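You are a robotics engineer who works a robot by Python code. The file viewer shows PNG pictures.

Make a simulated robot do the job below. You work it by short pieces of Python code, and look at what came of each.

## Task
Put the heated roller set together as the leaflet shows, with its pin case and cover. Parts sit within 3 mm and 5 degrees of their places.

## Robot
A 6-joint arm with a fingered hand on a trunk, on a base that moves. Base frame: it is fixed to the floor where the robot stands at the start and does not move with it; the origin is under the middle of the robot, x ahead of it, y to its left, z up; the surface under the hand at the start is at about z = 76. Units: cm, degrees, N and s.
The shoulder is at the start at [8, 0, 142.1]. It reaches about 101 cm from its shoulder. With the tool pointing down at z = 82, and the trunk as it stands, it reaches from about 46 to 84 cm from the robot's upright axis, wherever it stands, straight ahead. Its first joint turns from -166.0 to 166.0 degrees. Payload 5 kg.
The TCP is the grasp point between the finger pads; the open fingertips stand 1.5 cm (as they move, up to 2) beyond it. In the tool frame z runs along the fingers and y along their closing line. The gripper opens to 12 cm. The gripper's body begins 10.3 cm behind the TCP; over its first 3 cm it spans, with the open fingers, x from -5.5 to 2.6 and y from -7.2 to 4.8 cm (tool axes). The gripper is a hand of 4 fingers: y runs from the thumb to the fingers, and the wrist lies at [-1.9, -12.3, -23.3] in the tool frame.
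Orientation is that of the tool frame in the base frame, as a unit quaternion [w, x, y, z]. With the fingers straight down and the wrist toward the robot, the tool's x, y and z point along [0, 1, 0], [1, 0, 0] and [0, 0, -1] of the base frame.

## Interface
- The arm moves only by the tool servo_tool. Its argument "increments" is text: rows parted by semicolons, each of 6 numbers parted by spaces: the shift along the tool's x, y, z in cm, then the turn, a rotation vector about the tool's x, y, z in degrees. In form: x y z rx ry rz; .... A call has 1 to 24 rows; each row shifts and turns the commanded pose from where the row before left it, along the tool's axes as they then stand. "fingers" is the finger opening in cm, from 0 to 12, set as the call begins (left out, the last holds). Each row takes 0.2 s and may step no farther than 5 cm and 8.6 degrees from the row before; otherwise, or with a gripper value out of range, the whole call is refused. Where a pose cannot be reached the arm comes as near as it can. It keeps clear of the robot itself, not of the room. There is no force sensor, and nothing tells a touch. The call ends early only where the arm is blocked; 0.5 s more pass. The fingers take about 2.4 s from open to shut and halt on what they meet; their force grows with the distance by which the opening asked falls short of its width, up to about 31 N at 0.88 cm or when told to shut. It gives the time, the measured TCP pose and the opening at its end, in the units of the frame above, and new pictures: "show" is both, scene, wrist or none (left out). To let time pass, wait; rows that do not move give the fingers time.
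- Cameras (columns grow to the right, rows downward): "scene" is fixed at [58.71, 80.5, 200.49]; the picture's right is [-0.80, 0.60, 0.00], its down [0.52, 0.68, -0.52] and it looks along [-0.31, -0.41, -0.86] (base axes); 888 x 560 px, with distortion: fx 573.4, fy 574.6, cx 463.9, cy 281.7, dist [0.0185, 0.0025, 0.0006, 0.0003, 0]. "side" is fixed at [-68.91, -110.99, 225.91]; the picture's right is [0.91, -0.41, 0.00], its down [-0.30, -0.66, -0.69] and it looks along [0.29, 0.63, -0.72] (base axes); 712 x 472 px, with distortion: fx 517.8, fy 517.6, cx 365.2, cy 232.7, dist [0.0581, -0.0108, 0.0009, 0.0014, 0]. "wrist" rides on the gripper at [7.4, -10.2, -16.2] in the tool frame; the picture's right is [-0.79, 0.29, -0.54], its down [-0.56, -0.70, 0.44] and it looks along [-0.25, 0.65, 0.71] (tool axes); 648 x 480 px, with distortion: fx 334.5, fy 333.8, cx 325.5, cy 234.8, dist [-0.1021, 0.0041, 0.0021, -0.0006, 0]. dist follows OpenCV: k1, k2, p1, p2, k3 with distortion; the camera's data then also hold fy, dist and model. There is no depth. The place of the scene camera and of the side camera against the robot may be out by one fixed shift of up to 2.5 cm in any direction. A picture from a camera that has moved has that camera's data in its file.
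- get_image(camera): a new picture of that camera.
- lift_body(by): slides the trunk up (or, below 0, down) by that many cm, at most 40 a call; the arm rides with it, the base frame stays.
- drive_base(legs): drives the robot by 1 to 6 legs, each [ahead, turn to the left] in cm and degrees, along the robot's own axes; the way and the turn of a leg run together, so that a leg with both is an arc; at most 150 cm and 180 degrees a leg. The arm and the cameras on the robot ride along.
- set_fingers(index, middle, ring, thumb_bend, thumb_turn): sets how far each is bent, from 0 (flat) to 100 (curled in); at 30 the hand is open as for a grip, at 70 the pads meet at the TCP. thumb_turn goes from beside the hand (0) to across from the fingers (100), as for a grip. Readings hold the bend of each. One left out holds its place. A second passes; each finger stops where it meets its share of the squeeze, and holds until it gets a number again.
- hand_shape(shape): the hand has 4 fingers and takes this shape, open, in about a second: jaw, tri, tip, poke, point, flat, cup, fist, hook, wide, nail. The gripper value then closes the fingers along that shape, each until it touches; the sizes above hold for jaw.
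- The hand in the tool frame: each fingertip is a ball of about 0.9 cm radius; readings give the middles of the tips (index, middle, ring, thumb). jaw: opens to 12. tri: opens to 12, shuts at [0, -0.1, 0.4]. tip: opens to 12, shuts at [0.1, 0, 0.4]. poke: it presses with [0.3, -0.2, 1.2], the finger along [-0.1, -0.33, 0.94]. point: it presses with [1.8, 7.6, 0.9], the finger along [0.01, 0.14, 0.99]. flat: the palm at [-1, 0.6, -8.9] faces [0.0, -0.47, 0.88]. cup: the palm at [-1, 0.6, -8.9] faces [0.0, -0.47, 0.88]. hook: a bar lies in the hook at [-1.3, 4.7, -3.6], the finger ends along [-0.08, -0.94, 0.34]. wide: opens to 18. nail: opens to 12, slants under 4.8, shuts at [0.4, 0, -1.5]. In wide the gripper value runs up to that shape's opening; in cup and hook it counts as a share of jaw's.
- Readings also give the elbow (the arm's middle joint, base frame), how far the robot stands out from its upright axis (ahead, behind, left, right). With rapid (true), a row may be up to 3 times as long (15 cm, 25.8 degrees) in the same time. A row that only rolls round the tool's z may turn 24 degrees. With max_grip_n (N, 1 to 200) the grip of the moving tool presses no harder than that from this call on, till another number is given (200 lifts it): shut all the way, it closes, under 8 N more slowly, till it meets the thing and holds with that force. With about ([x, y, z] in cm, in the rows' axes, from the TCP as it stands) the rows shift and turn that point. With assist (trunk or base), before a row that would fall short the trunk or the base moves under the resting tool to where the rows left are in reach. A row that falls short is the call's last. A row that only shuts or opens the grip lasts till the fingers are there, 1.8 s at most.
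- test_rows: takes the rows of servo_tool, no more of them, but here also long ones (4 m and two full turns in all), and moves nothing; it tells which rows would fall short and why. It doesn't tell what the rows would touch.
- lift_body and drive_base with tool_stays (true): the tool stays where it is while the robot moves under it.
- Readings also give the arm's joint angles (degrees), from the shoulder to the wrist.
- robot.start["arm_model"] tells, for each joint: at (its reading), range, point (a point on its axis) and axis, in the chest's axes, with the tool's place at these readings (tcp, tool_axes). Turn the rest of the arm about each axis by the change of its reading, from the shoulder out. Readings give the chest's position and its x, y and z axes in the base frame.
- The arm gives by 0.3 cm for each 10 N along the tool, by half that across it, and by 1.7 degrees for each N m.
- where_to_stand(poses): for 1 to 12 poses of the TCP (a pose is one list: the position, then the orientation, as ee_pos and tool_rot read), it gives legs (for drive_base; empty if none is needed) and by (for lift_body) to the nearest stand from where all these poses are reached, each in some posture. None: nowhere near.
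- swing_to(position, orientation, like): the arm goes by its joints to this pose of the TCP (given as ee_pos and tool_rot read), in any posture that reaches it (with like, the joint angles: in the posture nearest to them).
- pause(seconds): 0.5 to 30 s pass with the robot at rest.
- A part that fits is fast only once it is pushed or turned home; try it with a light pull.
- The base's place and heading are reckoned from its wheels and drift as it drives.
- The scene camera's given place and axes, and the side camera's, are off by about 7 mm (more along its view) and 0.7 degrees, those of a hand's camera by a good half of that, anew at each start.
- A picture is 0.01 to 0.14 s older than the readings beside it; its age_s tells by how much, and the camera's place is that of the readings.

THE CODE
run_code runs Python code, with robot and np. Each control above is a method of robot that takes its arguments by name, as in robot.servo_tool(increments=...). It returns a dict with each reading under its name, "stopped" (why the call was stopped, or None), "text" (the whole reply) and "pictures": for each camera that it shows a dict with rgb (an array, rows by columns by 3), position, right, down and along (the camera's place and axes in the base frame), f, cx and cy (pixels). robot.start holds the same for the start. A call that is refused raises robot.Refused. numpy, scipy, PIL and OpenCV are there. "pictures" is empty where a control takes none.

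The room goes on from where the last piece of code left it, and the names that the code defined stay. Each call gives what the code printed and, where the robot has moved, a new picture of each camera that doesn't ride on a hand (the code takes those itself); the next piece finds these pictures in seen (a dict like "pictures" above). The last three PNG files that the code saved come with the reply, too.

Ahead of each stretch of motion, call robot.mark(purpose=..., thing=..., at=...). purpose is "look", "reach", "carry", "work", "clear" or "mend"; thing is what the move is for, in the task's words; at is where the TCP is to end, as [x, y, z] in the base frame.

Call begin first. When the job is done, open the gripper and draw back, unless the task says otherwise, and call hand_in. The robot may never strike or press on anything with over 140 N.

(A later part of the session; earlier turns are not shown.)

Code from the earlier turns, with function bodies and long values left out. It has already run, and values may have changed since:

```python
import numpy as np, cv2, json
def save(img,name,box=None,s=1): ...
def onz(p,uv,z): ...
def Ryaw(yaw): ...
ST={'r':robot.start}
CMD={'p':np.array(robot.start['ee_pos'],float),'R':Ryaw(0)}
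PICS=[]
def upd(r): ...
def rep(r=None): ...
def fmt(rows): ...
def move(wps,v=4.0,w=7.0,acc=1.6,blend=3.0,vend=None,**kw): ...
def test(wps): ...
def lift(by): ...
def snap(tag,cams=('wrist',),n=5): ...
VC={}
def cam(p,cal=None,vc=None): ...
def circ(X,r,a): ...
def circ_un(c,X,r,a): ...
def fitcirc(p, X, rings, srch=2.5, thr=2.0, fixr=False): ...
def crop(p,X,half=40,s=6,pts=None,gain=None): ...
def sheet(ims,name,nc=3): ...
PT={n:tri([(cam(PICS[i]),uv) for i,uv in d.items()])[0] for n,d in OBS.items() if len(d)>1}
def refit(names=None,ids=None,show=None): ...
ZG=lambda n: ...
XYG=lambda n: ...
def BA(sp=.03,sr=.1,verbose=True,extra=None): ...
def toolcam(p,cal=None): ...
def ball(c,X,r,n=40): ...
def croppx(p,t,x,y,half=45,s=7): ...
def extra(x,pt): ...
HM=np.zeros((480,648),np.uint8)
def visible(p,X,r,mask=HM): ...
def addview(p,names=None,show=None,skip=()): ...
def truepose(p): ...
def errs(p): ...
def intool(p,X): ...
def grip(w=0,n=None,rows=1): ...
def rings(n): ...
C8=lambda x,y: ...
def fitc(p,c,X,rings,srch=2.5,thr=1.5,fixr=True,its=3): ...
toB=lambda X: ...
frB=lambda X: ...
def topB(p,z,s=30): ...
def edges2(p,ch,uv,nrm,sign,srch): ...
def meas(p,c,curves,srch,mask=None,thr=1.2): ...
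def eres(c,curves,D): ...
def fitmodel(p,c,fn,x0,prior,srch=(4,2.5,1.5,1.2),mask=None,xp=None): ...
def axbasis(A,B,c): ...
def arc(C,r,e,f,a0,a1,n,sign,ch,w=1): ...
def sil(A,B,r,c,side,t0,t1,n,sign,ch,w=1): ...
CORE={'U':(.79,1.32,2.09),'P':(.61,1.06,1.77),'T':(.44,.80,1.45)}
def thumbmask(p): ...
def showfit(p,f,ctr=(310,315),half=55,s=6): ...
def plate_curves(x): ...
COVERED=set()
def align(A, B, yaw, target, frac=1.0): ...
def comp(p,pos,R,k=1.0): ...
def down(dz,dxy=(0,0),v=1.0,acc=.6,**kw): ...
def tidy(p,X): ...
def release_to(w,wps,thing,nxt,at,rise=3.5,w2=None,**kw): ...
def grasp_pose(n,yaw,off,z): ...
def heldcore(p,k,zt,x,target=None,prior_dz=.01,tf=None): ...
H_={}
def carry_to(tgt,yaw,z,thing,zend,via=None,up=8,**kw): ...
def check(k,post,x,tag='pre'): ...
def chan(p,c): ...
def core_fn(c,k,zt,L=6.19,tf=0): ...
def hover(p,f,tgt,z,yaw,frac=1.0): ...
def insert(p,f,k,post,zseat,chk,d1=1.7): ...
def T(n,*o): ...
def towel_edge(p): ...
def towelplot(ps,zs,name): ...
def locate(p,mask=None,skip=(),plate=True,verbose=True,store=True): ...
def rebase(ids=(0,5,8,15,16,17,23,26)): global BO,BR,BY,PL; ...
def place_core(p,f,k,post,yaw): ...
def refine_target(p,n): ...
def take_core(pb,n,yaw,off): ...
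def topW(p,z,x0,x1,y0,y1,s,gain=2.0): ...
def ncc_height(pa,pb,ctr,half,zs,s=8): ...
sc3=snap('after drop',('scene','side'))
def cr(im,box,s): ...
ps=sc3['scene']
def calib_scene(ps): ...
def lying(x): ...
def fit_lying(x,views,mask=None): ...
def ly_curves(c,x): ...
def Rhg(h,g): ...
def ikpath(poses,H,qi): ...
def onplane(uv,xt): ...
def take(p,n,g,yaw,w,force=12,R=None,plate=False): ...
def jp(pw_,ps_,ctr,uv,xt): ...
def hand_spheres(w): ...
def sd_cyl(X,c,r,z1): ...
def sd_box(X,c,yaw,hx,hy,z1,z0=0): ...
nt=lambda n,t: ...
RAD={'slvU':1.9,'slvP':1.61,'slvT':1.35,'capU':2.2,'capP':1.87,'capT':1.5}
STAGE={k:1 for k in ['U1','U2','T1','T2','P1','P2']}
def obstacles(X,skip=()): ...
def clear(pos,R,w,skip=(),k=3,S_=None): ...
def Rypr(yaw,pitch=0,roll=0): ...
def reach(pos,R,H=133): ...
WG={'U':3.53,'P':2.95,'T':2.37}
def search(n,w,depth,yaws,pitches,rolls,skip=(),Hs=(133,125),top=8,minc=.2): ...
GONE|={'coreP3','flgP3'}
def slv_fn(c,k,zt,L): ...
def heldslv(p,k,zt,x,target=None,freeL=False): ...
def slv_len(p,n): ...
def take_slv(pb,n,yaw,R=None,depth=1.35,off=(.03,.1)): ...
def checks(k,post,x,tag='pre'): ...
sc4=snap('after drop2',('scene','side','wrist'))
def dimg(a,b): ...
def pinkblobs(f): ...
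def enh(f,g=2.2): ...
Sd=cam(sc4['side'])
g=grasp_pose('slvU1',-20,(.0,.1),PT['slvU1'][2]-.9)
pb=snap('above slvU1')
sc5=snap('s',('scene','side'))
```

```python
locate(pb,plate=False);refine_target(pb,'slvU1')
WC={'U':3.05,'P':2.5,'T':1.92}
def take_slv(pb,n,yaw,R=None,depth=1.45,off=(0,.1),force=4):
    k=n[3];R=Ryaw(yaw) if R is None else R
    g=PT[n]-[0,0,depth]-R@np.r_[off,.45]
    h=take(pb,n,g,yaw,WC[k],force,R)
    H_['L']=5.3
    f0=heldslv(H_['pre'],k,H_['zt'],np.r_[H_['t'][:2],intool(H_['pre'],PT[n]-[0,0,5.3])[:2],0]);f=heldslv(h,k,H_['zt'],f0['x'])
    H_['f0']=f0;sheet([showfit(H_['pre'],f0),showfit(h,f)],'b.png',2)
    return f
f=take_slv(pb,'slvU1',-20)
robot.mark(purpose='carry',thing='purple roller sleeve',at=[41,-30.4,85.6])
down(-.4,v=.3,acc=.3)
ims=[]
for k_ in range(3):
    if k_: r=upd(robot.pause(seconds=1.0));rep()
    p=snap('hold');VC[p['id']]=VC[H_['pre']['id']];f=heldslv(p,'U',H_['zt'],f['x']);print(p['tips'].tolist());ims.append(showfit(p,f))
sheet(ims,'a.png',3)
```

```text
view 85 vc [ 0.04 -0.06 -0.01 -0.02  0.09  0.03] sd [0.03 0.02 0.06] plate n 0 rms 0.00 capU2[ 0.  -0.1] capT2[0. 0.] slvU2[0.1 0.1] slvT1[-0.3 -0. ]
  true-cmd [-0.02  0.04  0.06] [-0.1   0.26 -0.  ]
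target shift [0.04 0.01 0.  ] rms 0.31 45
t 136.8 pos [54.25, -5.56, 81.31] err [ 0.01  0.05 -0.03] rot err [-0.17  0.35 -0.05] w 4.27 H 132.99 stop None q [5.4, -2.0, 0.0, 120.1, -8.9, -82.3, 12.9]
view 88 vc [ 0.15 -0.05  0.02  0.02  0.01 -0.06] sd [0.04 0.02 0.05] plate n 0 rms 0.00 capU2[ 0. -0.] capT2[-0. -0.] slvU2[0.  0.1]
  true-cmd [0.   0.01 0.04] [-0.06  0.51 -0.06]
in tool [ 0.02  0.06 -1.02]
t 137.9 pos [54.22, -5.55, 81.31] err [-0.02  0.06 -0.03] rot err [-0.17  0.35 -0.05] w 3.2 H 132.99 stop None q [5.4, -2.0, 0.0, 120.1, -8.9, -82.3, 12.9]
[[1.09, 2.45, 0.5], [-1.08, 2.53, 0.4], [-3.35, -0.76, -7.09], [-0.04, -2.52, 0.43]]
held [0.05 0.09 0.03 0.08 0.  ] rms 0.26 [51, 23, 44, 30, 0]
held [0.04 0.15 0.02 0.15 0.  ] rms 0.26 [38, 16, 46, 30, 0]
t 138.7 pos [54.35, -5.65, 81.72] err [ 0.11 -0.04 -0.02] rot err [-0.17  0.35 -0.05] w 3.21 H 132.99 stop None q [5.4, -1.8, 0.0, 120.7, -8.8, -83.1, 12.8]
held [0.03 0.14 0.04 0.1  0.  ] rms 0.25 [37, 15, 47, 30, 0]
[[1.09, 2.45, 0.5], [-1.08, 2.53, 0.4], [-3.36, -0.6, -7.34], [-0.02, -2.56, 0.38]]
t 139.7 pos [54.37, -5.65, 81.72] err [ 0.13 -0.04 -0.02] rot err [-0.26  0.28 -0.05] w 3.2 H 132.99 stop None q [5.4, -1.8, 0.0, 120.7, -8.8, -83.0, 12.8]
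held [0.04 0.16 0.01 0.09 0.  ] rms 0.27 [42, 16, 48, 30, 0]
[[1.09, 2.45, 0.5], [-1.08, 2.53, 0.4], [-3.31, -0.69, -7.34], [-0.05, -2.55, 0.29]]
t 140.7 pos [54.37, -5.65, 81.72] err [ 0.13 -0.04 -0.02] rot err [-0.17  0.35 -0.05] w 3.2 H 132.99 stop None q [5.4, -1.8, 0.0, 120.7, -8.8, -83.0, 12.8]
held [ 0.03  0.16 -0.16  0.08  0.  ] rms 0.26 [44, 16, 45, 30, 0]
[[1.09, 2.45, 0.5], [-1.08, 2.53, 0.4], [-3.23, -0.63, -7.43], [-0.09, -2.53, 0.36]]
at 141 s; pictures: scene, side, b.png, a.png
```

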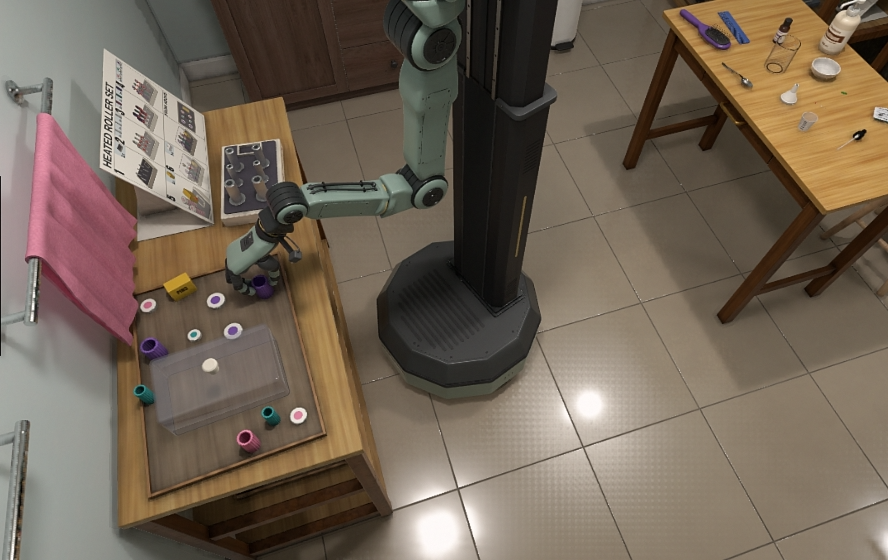

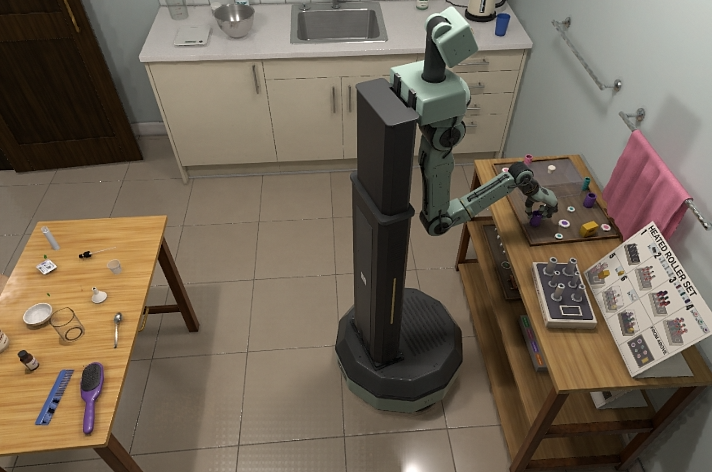

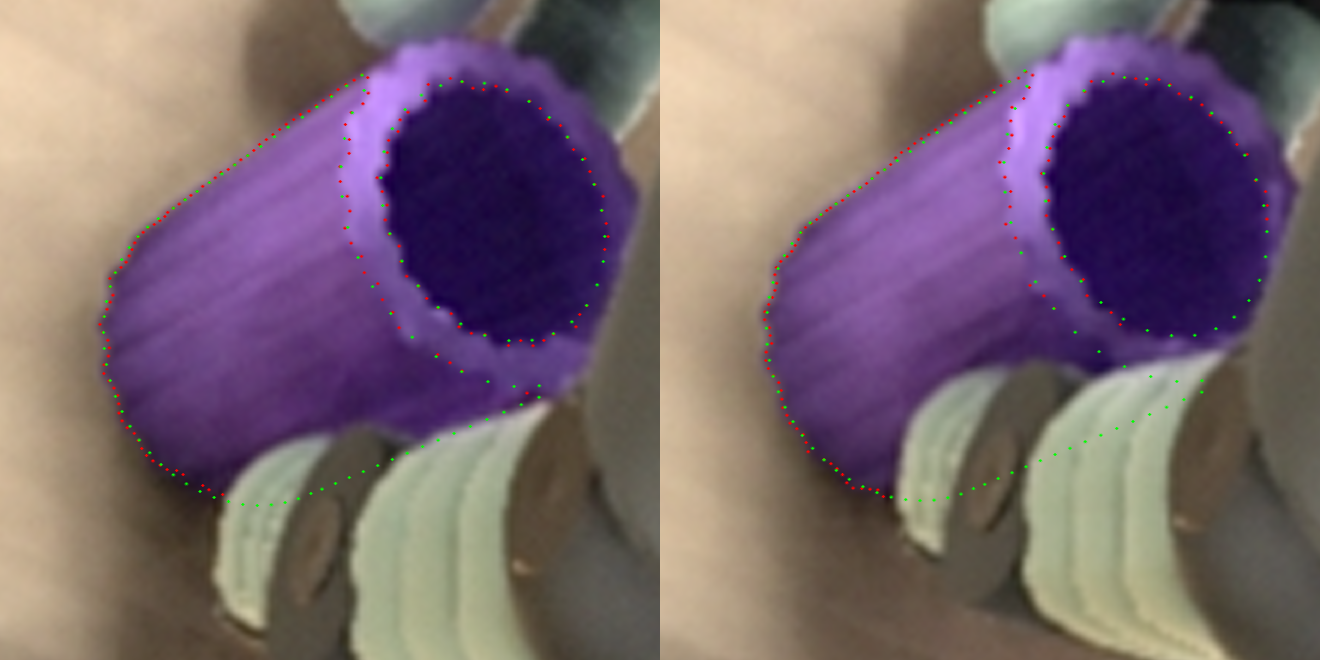

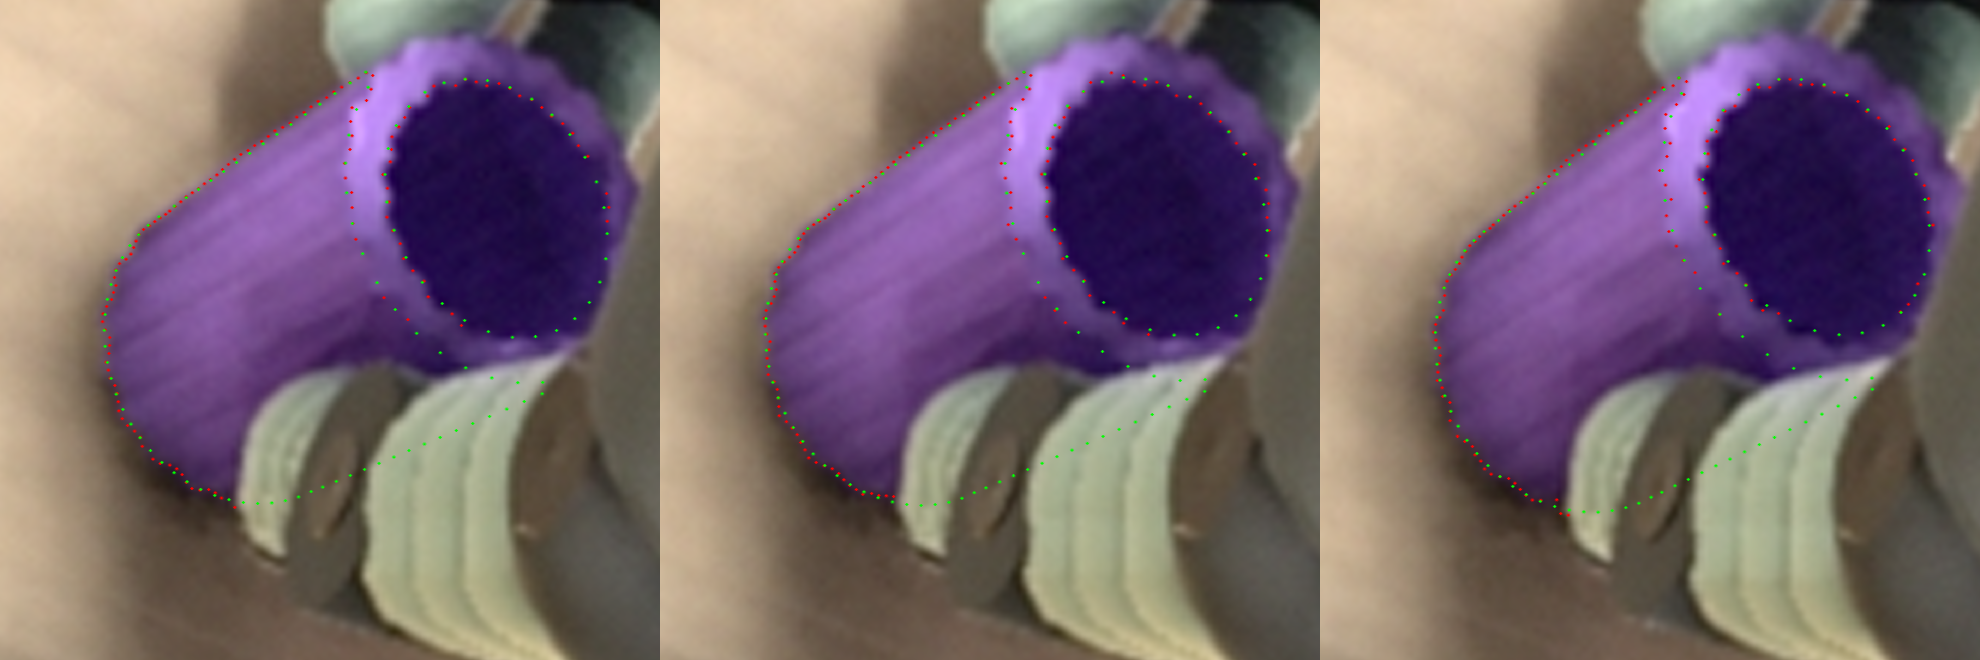

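```python
ims=[]
for k_ in range(6):
    r=upd(robot.pause(seconds=.5))
    p=snap('hold',n=2);VC[p['id']]=VC[H_['pre']['id']];f=heldslv(p,'U',H_['zt'],f['x']);print(r['time_s'],r['bend'],p['gw'],p['tips'].tolist());ims.append(crop(p,(315,300),75,4))
sheet(ims,'a.png',3)
```

```text
held [ 0.04  0.16 -0.15  0.08  0.  ] rms 0.28 [42, 16, 46, 30, 0]
141.2 [59.0, 59.0, 100.0, 59.0, 100.0] 3.2 [[1.09, 2.45, 0.5], [-1.08, 2.53, 0.4], [-3.23, -0.63, -7.43], [-0.09, -2.53, 0.36]]
held [ 0.03  0.16 -0.16  0.11  0.  ] rms 0.24 [40, 15, 41, 30, 0]
141.7 [59.0, 59.0, 100.0, 59.0, 100.0] 3.2 [[1.09, 2.45, 0.5], [-1.08, 2.53, 0.4], [-3.23, -0.63, -7.43], [-0.09, -2.53, 0.36]]
held [ 0.03  0.15 -0.16  0.1   0.  ] rms 0.24 [42, 16, 46, 30, 0]
142.2 [59.0, 59.0, 100.0, 59.0, 100.0] 3.2 [[1.09, 2.45, 0.5], [-1.08, 2.53, 0.4], [-3.23, -0.63, -7.43], [-0.09, -2.53, 0.36]]
held [ 0.04  0.16 -0.15  0.07  0.  ] rms 0.23 [42, 16, 46, 30, 0]
142.8 [59.0, 59.0, 100.0, 59.0, 100.0] 3.2 [[1.09, 2.45, 0.5], [-1.08, 2.53, 0.4], [-3.23, -0.63, -7.43], [-0.09, -2.53, 0.36]]
held [ 0.06  0.16 -0.15  0.07  0.  ] rms 0.28 [45, 17, 46, 30, 0]
143.3 [59.0, 59.0, 100.0, 59.0, 100.0] 3.28 [[1.09, 2.45, 0.5], [-1.08, 2.53, 0.4], [-3.23, -0.63, -7.43], [-0.05, -2.66, 0.31]]
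held [ 0.08  0.17 -0.14  0.06  0.  ] rms 0.30 [47, 20, 45, 29, 0]
143.8 [59.0, 59.0, 100.0, 59.0, 100.0] 3.29 [[1.09, 2.45, 0.5], [-1.08, 2.53, 0.4], [-3.23, -0.63, -7.43], [-0.05, -2.66, 0.31]]
at 144 s; pictures: scene, side, a.png
```

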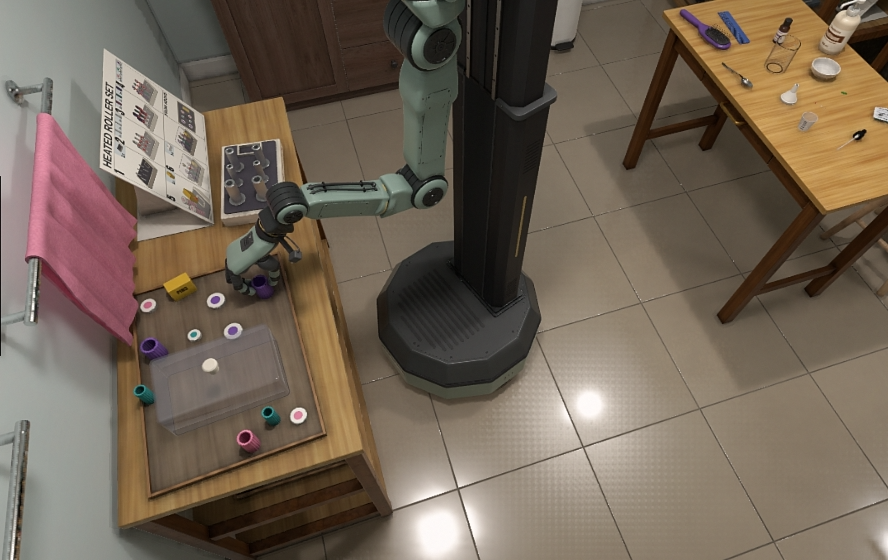

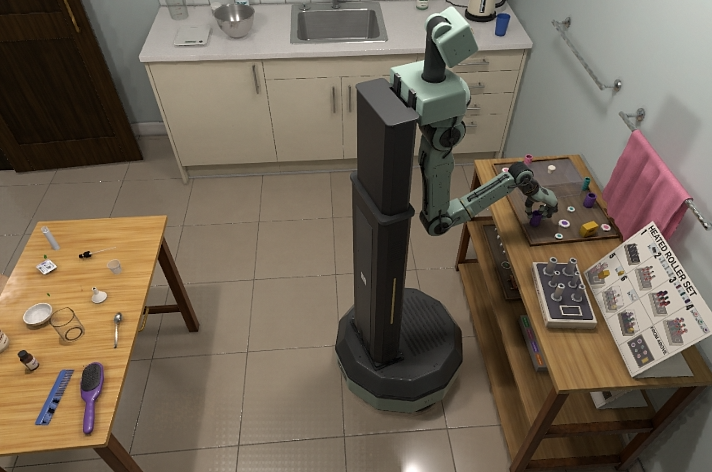

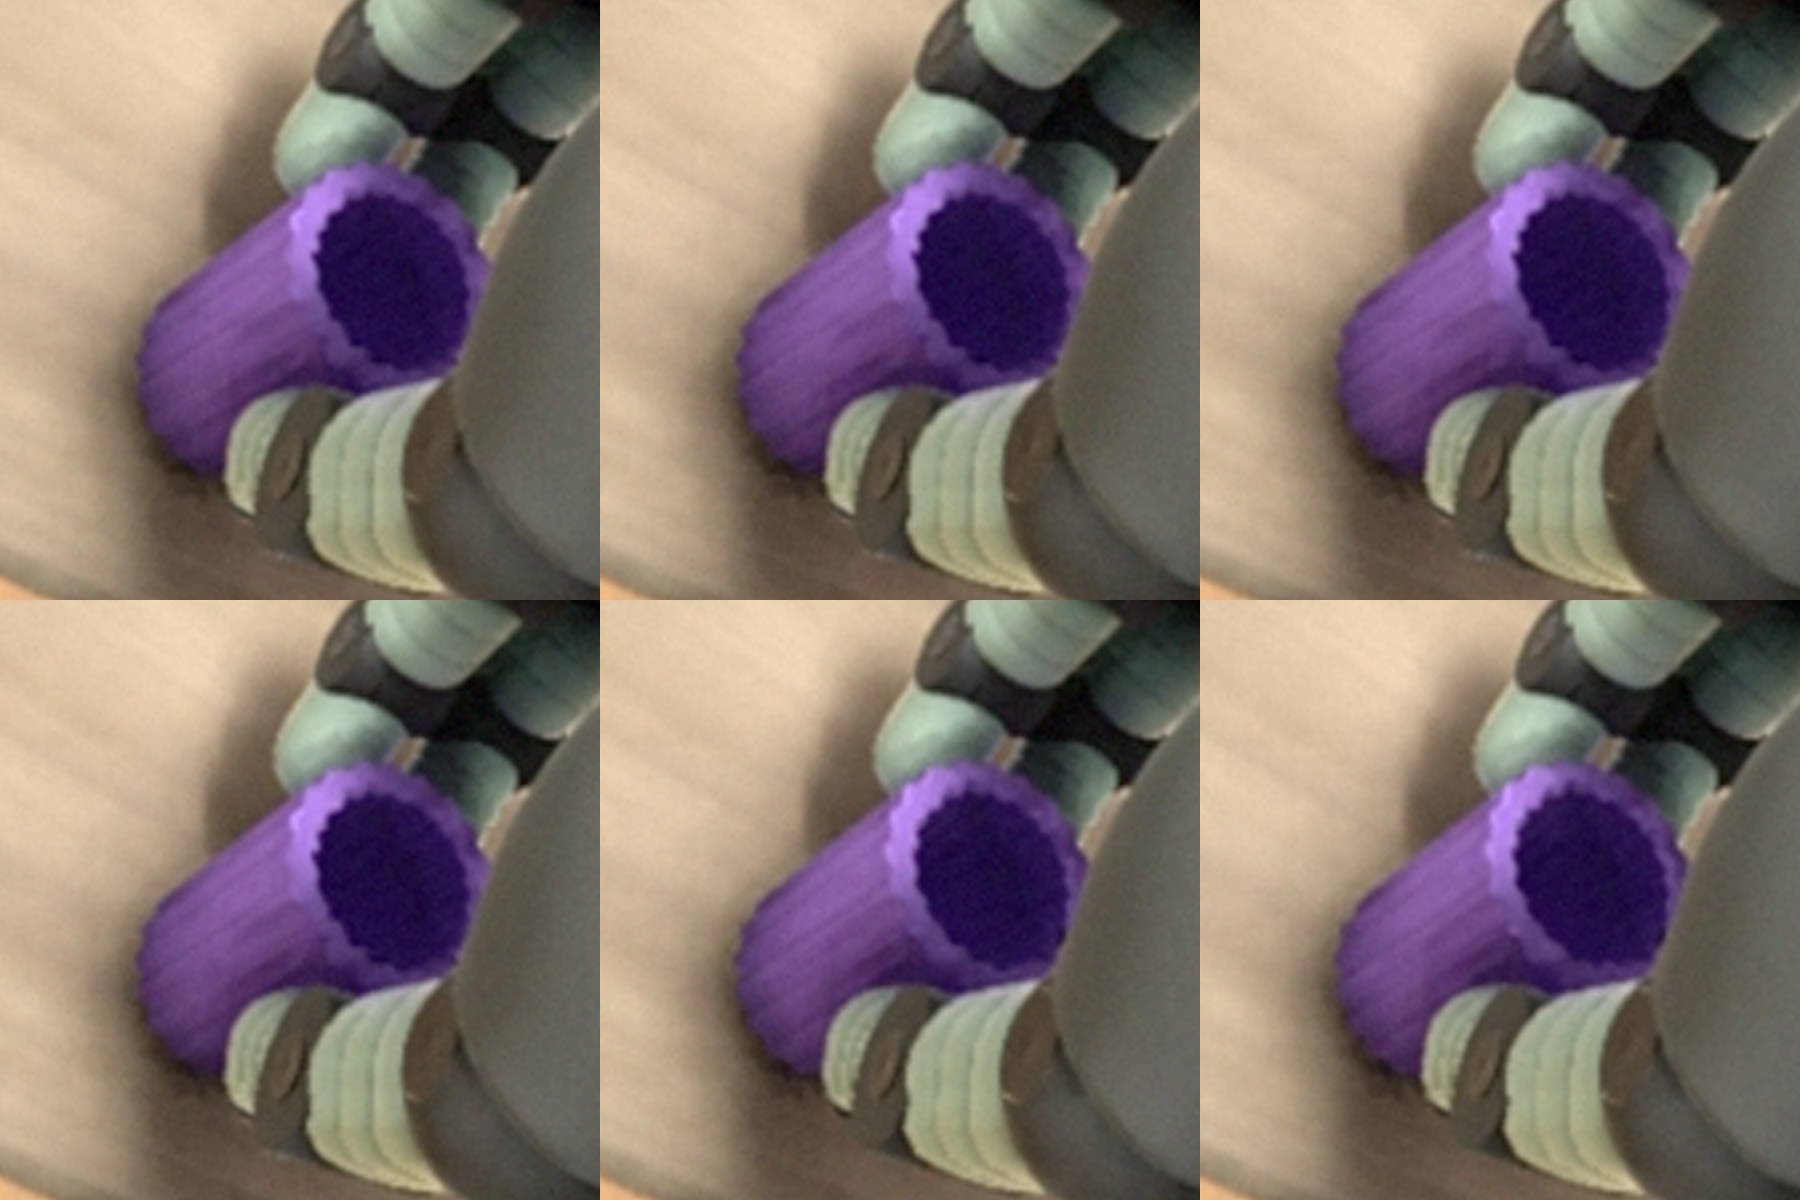

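```python
def carry_slv(post,yaw,thing,via,f,k,up=8.5,v=3.4):
    carry_to(PT[post]+[.0,-.12,0],yaw,(93.9,93.0),thing,85.5,via=via,up=up,v=v,acc=1.2,blend=3.5)
    assert ST['r']['gripper_width']>WC[k]-.12,'lost?'
    p,f=checks(k,post,f['x']);print(p['tips'].tolist())
    sheet([showfit(p,f),crop(p,(290,360),110,3)],'a.png',2);return p,f
p,f=carry_slv('postU1',-25,'purple roller sleeve',[((46.5,-20,93.6),-23)],f,'U',up=8)
```

```text
t 147.0 pos [41.04, -30.44, 93.07] err [0.04 0.02 0.07] rot err [0.04 0.16 0.25] w 3.29 H 132.99 stop None q [51.9, 7.6, 0.0, 131.9, 16.3, -105.1, -18.1]
view 99 vc [ 0.05 -0.1   0.05  0.03 -0.04 -0.03] sd [0.01 0.02 0.02] plate n 82 rms 0.10 capU1[ 0.1 -0. ] capT1[-0. -0.] capT2[ 0.1 -0. ] capP1[-0.  0.]
  true-cmd [-0.03  0.09  0.01] [-0.11  0.25  0.28]
held [ 0.08  0.17 -0.11  0.01  0.  ] rms 0.25 [45, 18, 32, 30, 0] top [ 0.17 -0.03 94.02] bottom [-0.09 -0.16 88.43]
[[1.09, 2.45, 0.5], [-1.08, 2.53, 0.4], [-3.23, -0.63, -7.43], [-0.01, -2.51, 0.3]]
at 147 s; pictures: scene, side, a.png
```

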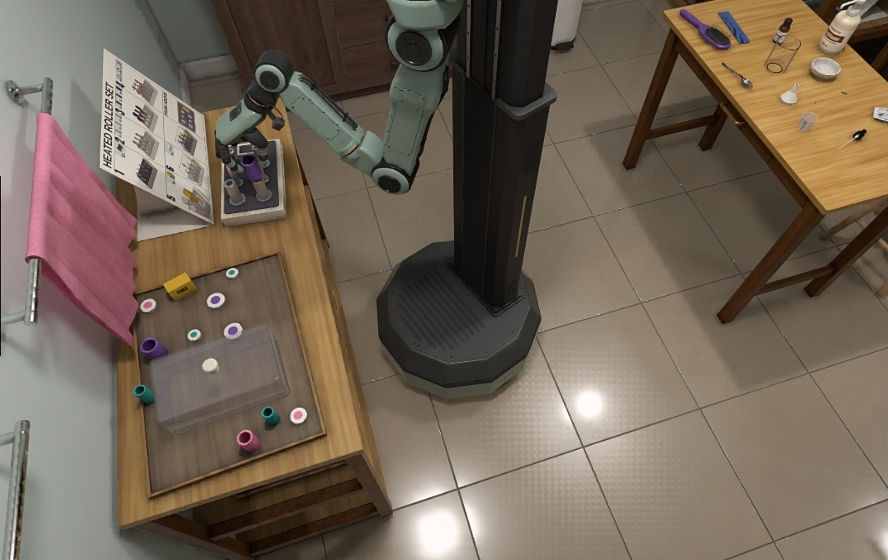

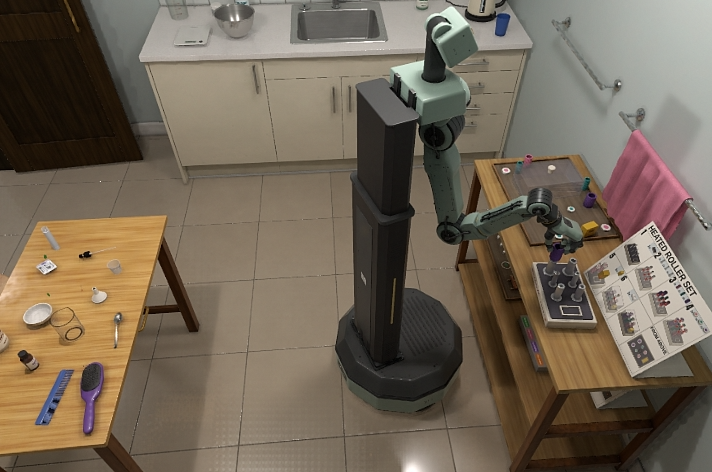

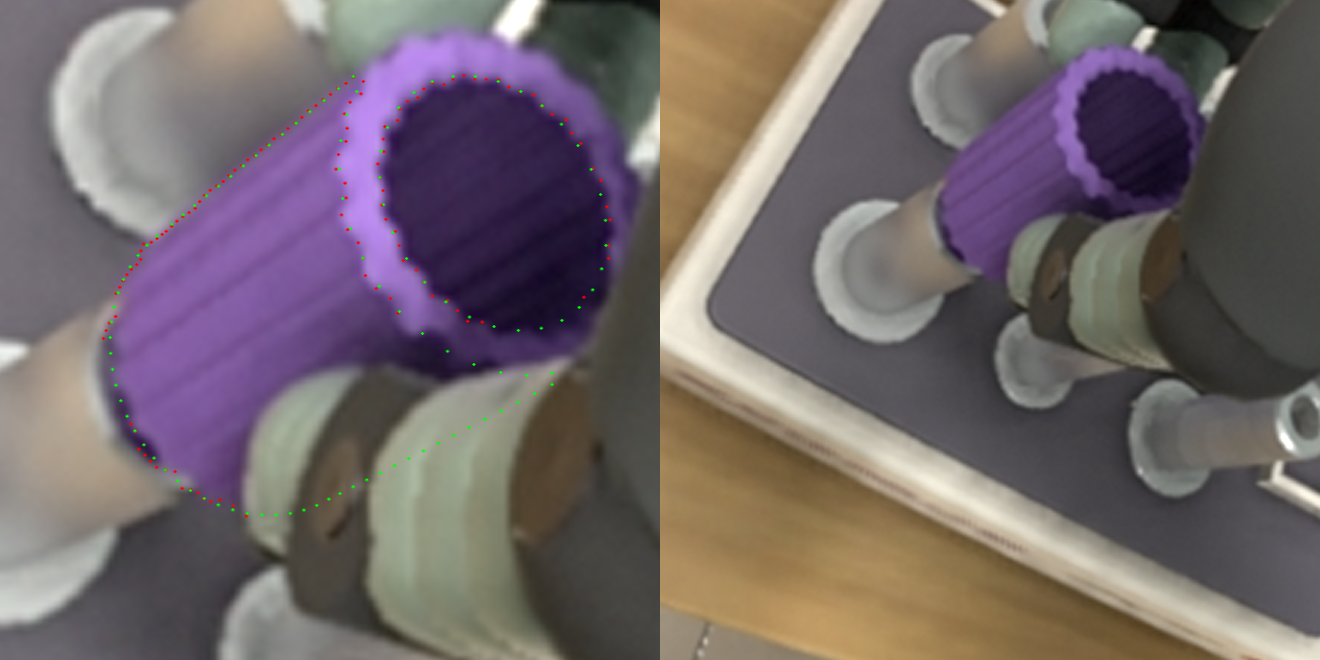

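```python
import inspect
robot.mark(purpose='carry',thing='purple sleeve',at=[41.0,-30.35,85.5])
hover(p,f,PT['postU1'],87.5,-25)
p,f=checks('U','postU1',f['x'])
sheet([showfit(p,f),crop(p,(290,360),110,3)],'a.png',2)
```

```text
t 147.8 pos [40.97, -30.23, 92.22] err [0.1  0.18 0.15] rot err [-0.1   0.2   0.02] w 3.29 H 132.99 stop None q [53.7, 5.6, 0.0, 131.6, 19.3, -102.0, -17.6]
view 100 vc [ 0.   -0.09 -0.07  0.07 -0.06 -0.01] sd [0.02 0.02 0.02] plate n 81 rms 0.11 capU1[ 0. -0.] capT1[-0.  0.] capT2[ 0.1 -0.1]
  true-cmd [0.03 0.16 0.13] [-0.05  0.26  0.03]
held [ 0.07  0.17 -0.15  0.1   0.  ] rms 0.24 [45, 17, 46, 30, 0] top [ 0.05  0.05 93.23] bottom [ 0.12 -0.   87.63]
at 148 s; pictures: scene, side, a.png
```

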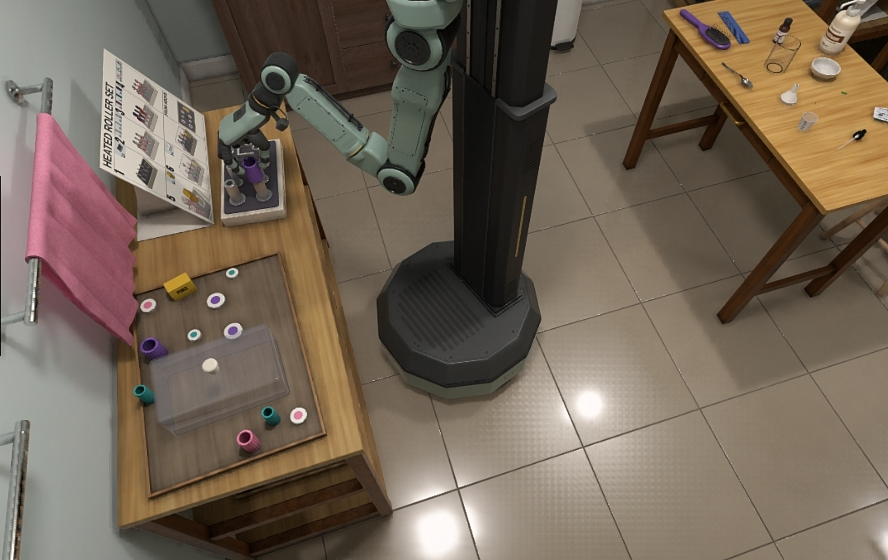

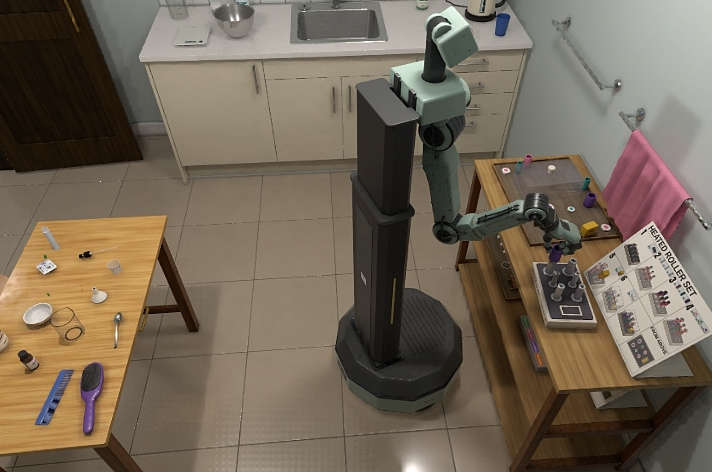

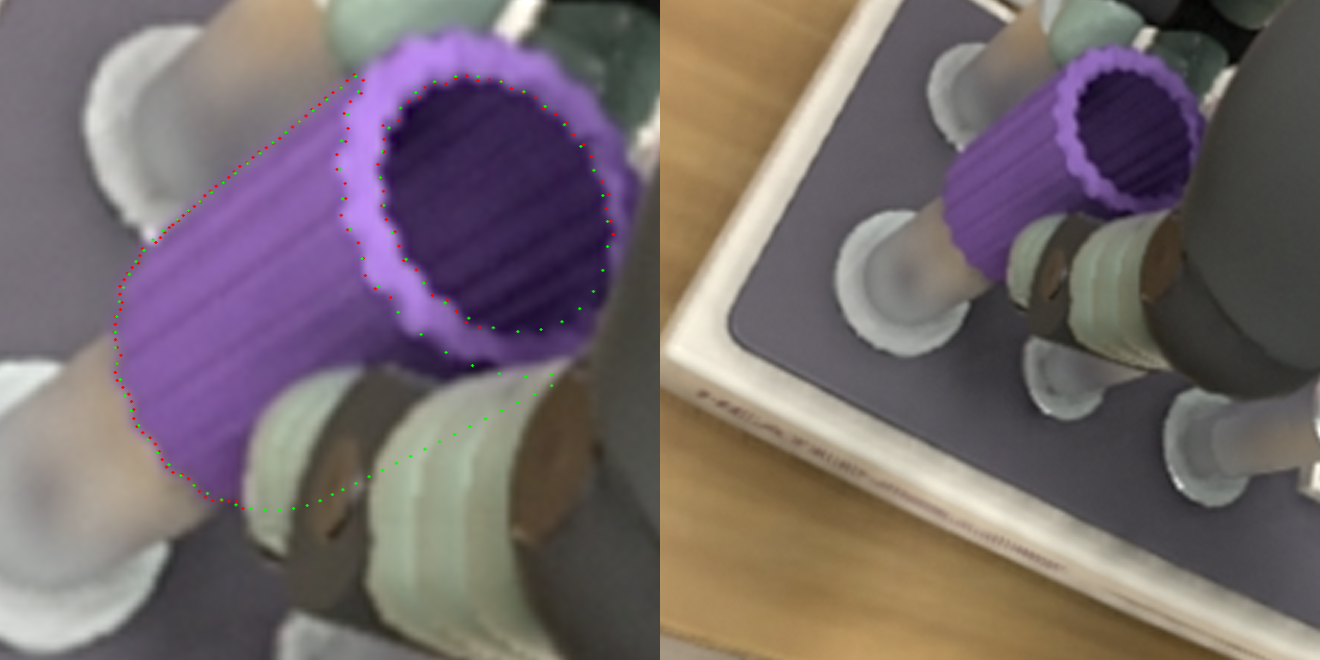

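```python
print(RAD)
p3,f3=insert(p,f,'U','postU1',81.05,checks)
```

```text
{'slvU': 1.9, 'slvP': 1.61, 'slvT': 1.35, 'capU': 2.2, 'capP': 1.87, 'capT': 1.5}
t 149.2 pos [40.77, -30.39, 90.34] err [ 0.02  0.02 -0.03] rot err [-0.1   0.2   0.02] w 3.29 H 132.99 stop None q [54.0, 3.8, 0.0, 130.1, 19.2, -98.9, -18.9]
view 101 vc [ 0.05 -0.07 -0.05  0.05 -0.06  0.04] sd [0.01 0.02 0.02] plate n 82 rms 0.11 capU1[ 0.1 -0. ] capT1[-0. -0.] capT2[ 0.  -0.1]
  true-cmd [0.03 0.09 0.04] [0.05 0.35 0.04]
held [ 0.05  0.17 -0.08  0.13  0.  ] rms 0.22 [44, 16, 46, 30, 0] top [-0.08 -0.03 91.44] bottom [ 0.05 -0.01 85.84]
t 150.8 pos [40.74, -30.19, 85.56] err [-0.07  0.19 -0.03] rot err [-0.    0.27 -0.04] w 3.29 H 132.99 stop None q [53.9, -0.2, 0.0, 125.2, 19.0, -90.6, -21.8]
view 102 vc [ 0.06  0.09  0.03  0.04 -0.07  0.07] sd [0.01 0.01 0.02] plate n 78 rms 0.12 capU1[ 0.1 -0. ] capT1[-0.1 -0.1] capT2[0.1 0. ]
  true-cmd [ 0.01  0.09 -0.  ] [0.09 0.37 0.08]
held [ 0.11  0.21 -0.18  0.11 -0.  ] rms 0.22 [31, 15, 47, 30, 0] top [ 0.03  0.03 86.61] bottom [ 0.03 -0.06 81.  ]
at 151 s; pictures: scene, side, a.png
```

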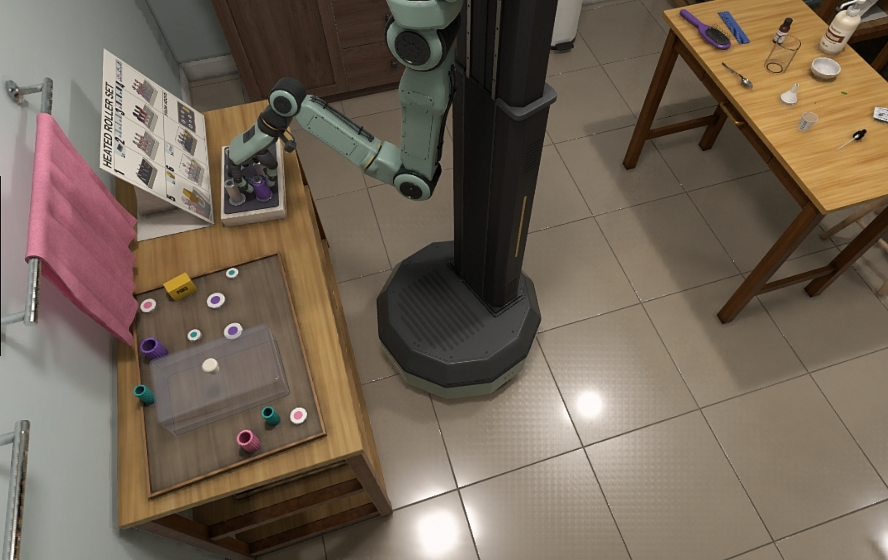

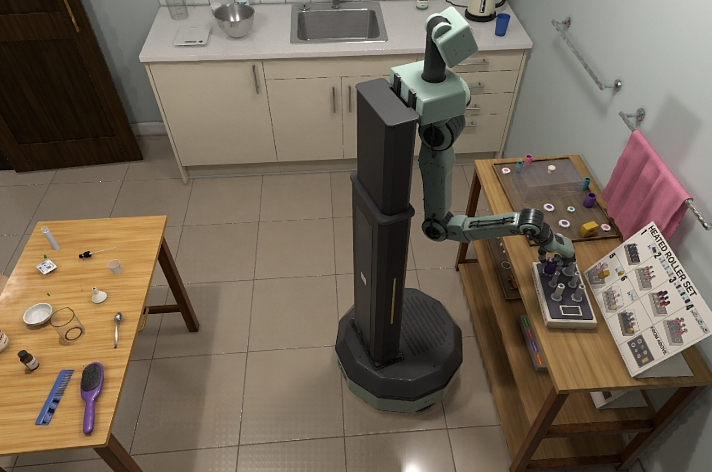

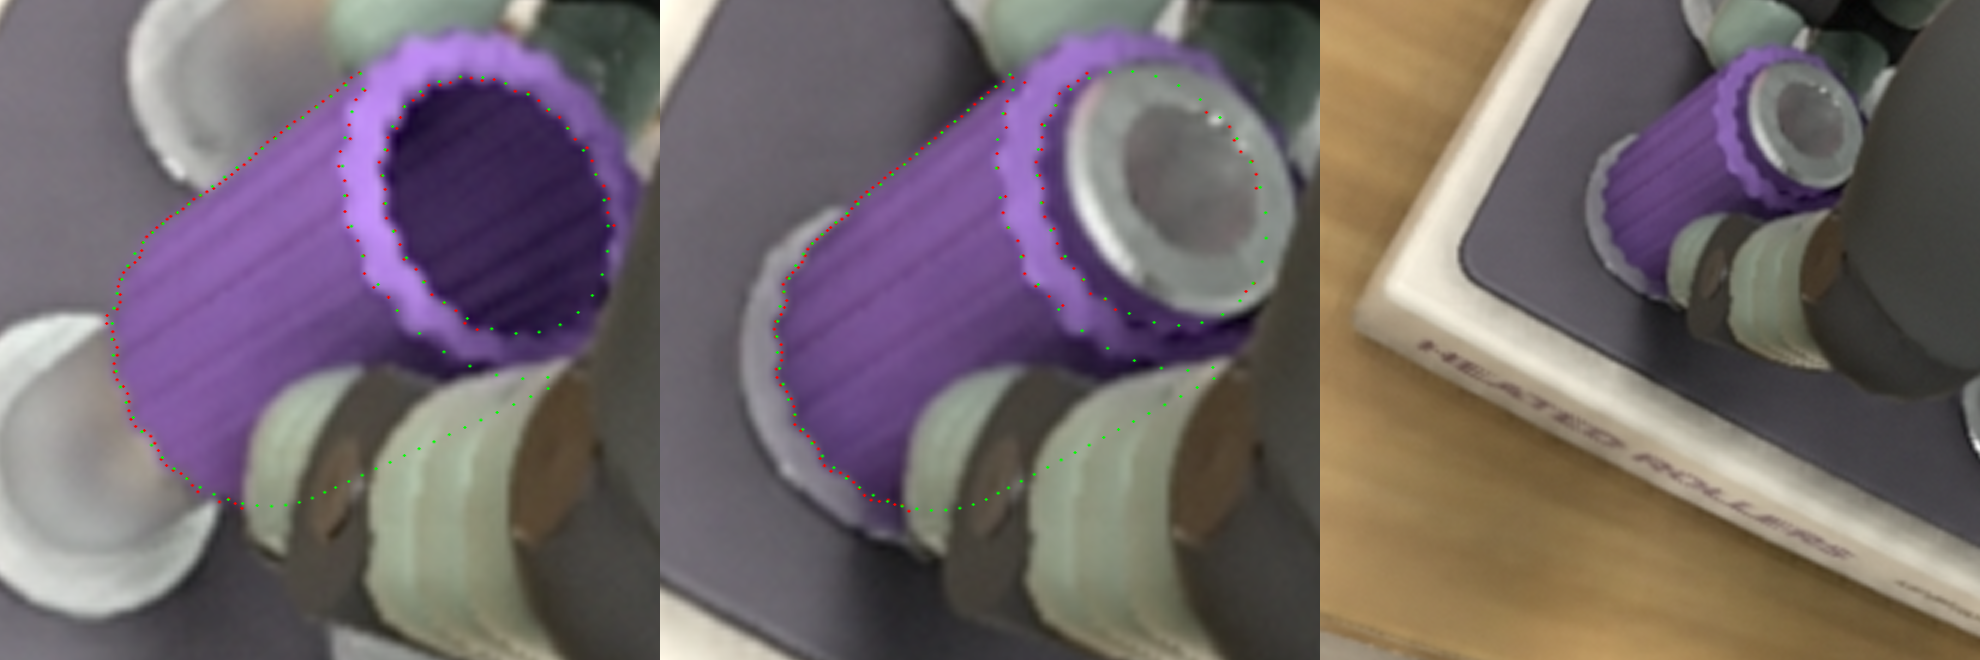

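```python
print(STAGE,GONE,COVERED,WG)
STAGE['U1']=2
for w in (3.6,4.1,4.6,5): print(w,clear(CMD['p'],CMD['R'],w,skip=['U1','postU1']))
n='slvP2';R=Ryaw(-15)
g=PT[n]-[0,0,1.45]-R@np.r_[0,.1,.45]
for w in (4.2,4.6,5.0): print(w,clear(g,R,w,[n]),reach(g,R,133))
print(list(obstacles(np.zeros((1,3)),()).keys()))
```

```text
{'U1': 1, 'U2': 1, 'T1': 1, 'T2': 1, 'P1': 1, 'P2': 1} {'coreP2', 'flgT2', 'flgP3', 'flgU2', 'slvP1', 'coreU2', 'flgP2', 'flgT1', 'coreT2', 'coreT1', 'slvU1', 'coreU1', 'coreP3', 'flgP1', 'coreP1', 'flgU1'} {'postT1', 'postT2', 'postP2', 'postU2', 'postP1', 'postU1'} {'U': 3.53, 'P': 2.95, 'T': 2.37}
3.6 [(0.87, 'postU2'), (2.2, 'postT1'), (3.54, 'postT2')]
4.1 [(0.63, 'postU2'), (2.2, 'postT1'), (3.42, 'postT2')]
4.6 [(0.4, 'postU2'), (2.2, 'postT1'), (3.32, 'postT2')]
5 [(0.21, 'postU2'), (2.2, 'postT1'), (3.24, 'postT2')]
4.2 [(1.54, 'slvT2'), (3.41, 'cover'), (5.67, 'capP2')] el69 w-74
4.6 [(1.46, 'slvT2'), (3.41, 'cover'), (5.5, 'capP2')] el69 w-74
5.0 [(1.4, 'slvT2'), (3.41, 'cover'), (5.34, 'capP2')] el69 w-74
['capU1', 'capU2', 'capT1', 'capT2', 'capP1', 'slvU2', 'slvT1', 'slvP2', 'slvT2', 'capP2', 'postU1', 'postU2', 'postT1', 'postT2', 'postP1', 'postP2', 'cover', 'knob', 'box', 'towel', 'rail', 'rail2', 'wall', 'leaflet']
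at 151 s; pictures: none, as the robot has not moved
```

```python
n='slvP2';R=Ryaw(-15);g=PT[n]-[0,0,1.45]-R@np.r_[0,.1,.45]
wps=[(np.r_[g[:2]+[-2.0,-4],93.5],-15),(g+[0,0,8.5],-15),(g+[0,0,4.3],-15)]
test([(CMD['p']+[0,0,7],CMD['R'])]+wps)
q=release_to(4.4,wps,'purple sleeve','pink sleeve',g,rise=7.5,v=4.5,blend=4)
pb=snap('above '+n);locate(pb,skip=[n],plate=False);refine_target(pb,n)
sheet([crop(q,(290,360),110,3),crop(pb,(290,340),140,2.4)],'a.png',2)
```

```text
every row is in reach
fingertips at the last pose, as now bent (base frame): [[76.3, 26.2, 85.1], [75.7, 24.0, 85.2], [72.2, 22.7, 93.0], [71.2, 26.4, 85.3]]
open 4.29 152.1
t 156.5 pos [73.7, 26.06, 85.49] err [ 0.17  0.29 -0.21] rot err [-0.16  0.02 -0.11] w 4.35 H 132.99 stop None q [-27.1, 34.8, 0.0, 73.8, -24.4, -80.5, 40.2]
view 104 vc [ 0.03  0.05 -0.06 -0.06 -0.04 -0.03] sd [0.01 0.04 0.07] plate n 0 rms 0.00 capU1[ 0. -0.] capU2[-0.1 -0.1] capT2[0.1 0.1] slvT2[-0. -0.]
  true-cmd [ 0.14  0.11 -0.1 ] [-0.2   0.09 -0.17]
target shift [0.03 0.02 0.  ] rms 0.18 42
Traceback (most recent call last):
  File "code78", line 6, in <module>
    sheet([crop(q,(290,360),110,3),crop(pb,(290,340),140,2.4)],'a.png',2)
                                   ~~~~^^^^^^^^^^^^^^^^^^^^^^
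  File "code8", line 82, in crop
    im=cv2.warpAffine(p['f32'],M,(2*half*s,2*half*s),flags=cv2.INTER_CUBIC)
cv2.error: OpenCV(4.12.0) :-1: error: (-5:Bad argument) in function 'warpAffine'
> Overload resolution failed:
>  - Can't parse 'dsize'. Sequence item with index 0 has a wrong type
>  - Can't parse 'dsize'. Sequence item with index 0 has a wrong type
at 157 s; pictures: scene, side
```

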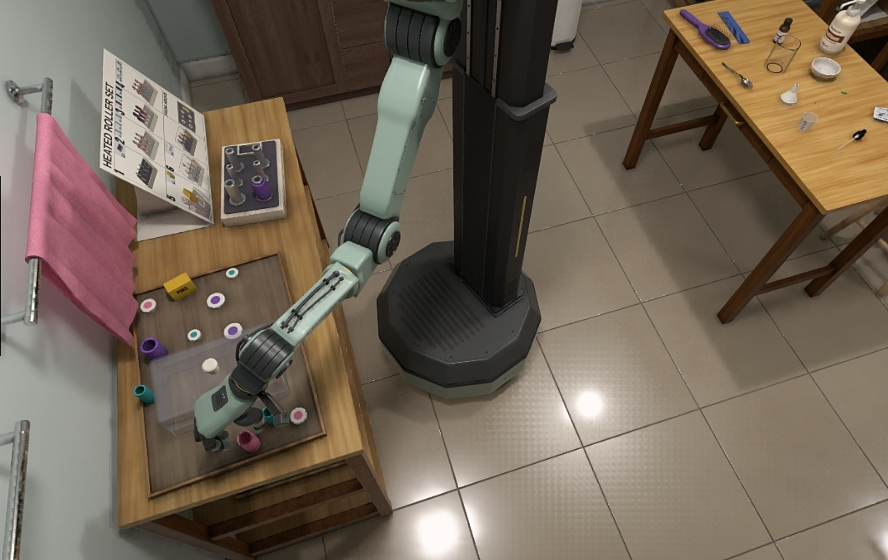

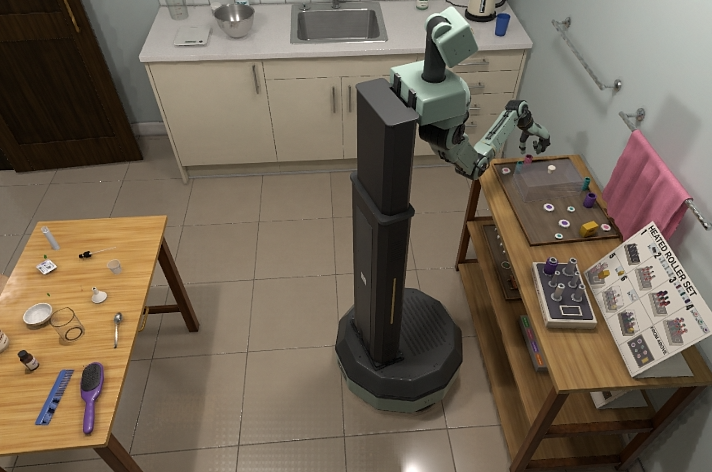

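```python
save(pb['rgb'],'c.png') if 0 else None
f=take_slv(pb,'slvP2',-15)
sheet([crop(q,(290,360),110,3),crop(pb,(324,240),324,1)],'a.png',2)
```

```text
t 158.0 pos [73.57, 25.73, 81.29] err [ 0.16  0.06 -0.21] rot err [-0.46  0.04 -0.28] w 4.35 H 132.99 stop None q [-27.0, 33.3, 0.0, 69.4, -24.9, -75.0, 42.7]
view 105 vc [ 0.06  0.04 -0.04  0.   -0.01  0.03] sd [0.04 0.08 0.06] plate n 0 rms 0.00 capU1[ 0. -0.] capU2[-0. -0.]
  true-cmd [ 0.05  0.02 -0.12] [-0.37  0.15 -0.3 ]
in tool [ 0.1   0.16 -1.01]
t 159.5 pos [73.55, 25.75, 81.32] err [ 0.14  0.08 -0.18] rot err [-0.46  0.04 -0.28] w 2.7 H 132.99 stop None q [-27.1, 33.3, 0.0, 69.5, -24.9, -75.0, 42.7]
[[1.15, 2.04, 0.5], [-1.14, 2.2, 0.35], [-3.3, -0.84, -7.25], [-0.03, -2.34, 0.25]]
held [0.11 0.12 0.16 0.11 0.  ] rms 0.23 [47, 12, 42, 30, 4]
held [ 0.06  0.08  0.04 -0.07  0.  ] rms 0.21 [44, 1, 50, 30, 0]
Traceback (most recent call last):
  File "code79", line 3, in <module>
    sheet([crop(q,(290,360),110,3),crop(pb,(324,240),324,1)],'a.png',2)
    ~~~~~^^^^^^^^^^^^^^^^^^^^^^^^^^^^^^^^^^^^^^^^^^^^^^^^^^^^^^^^^^^^^^
  File "code8", line 91, in sheet
    Image.fromarray(np.vstack([np.hstack(ims[i:i+nc]) for i in range(0,len(ims),nc)])).save(name)
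                               ~~~~~~~~~^^^^^^^^^^^^^
ValueError: all the input array dimensions except for the concatenation axis must match exactly, but along dimension 0, the array at index 0 has size 660 and the array at index 1 has size 648
at 159 s; pictures: scene, side, b.png
```

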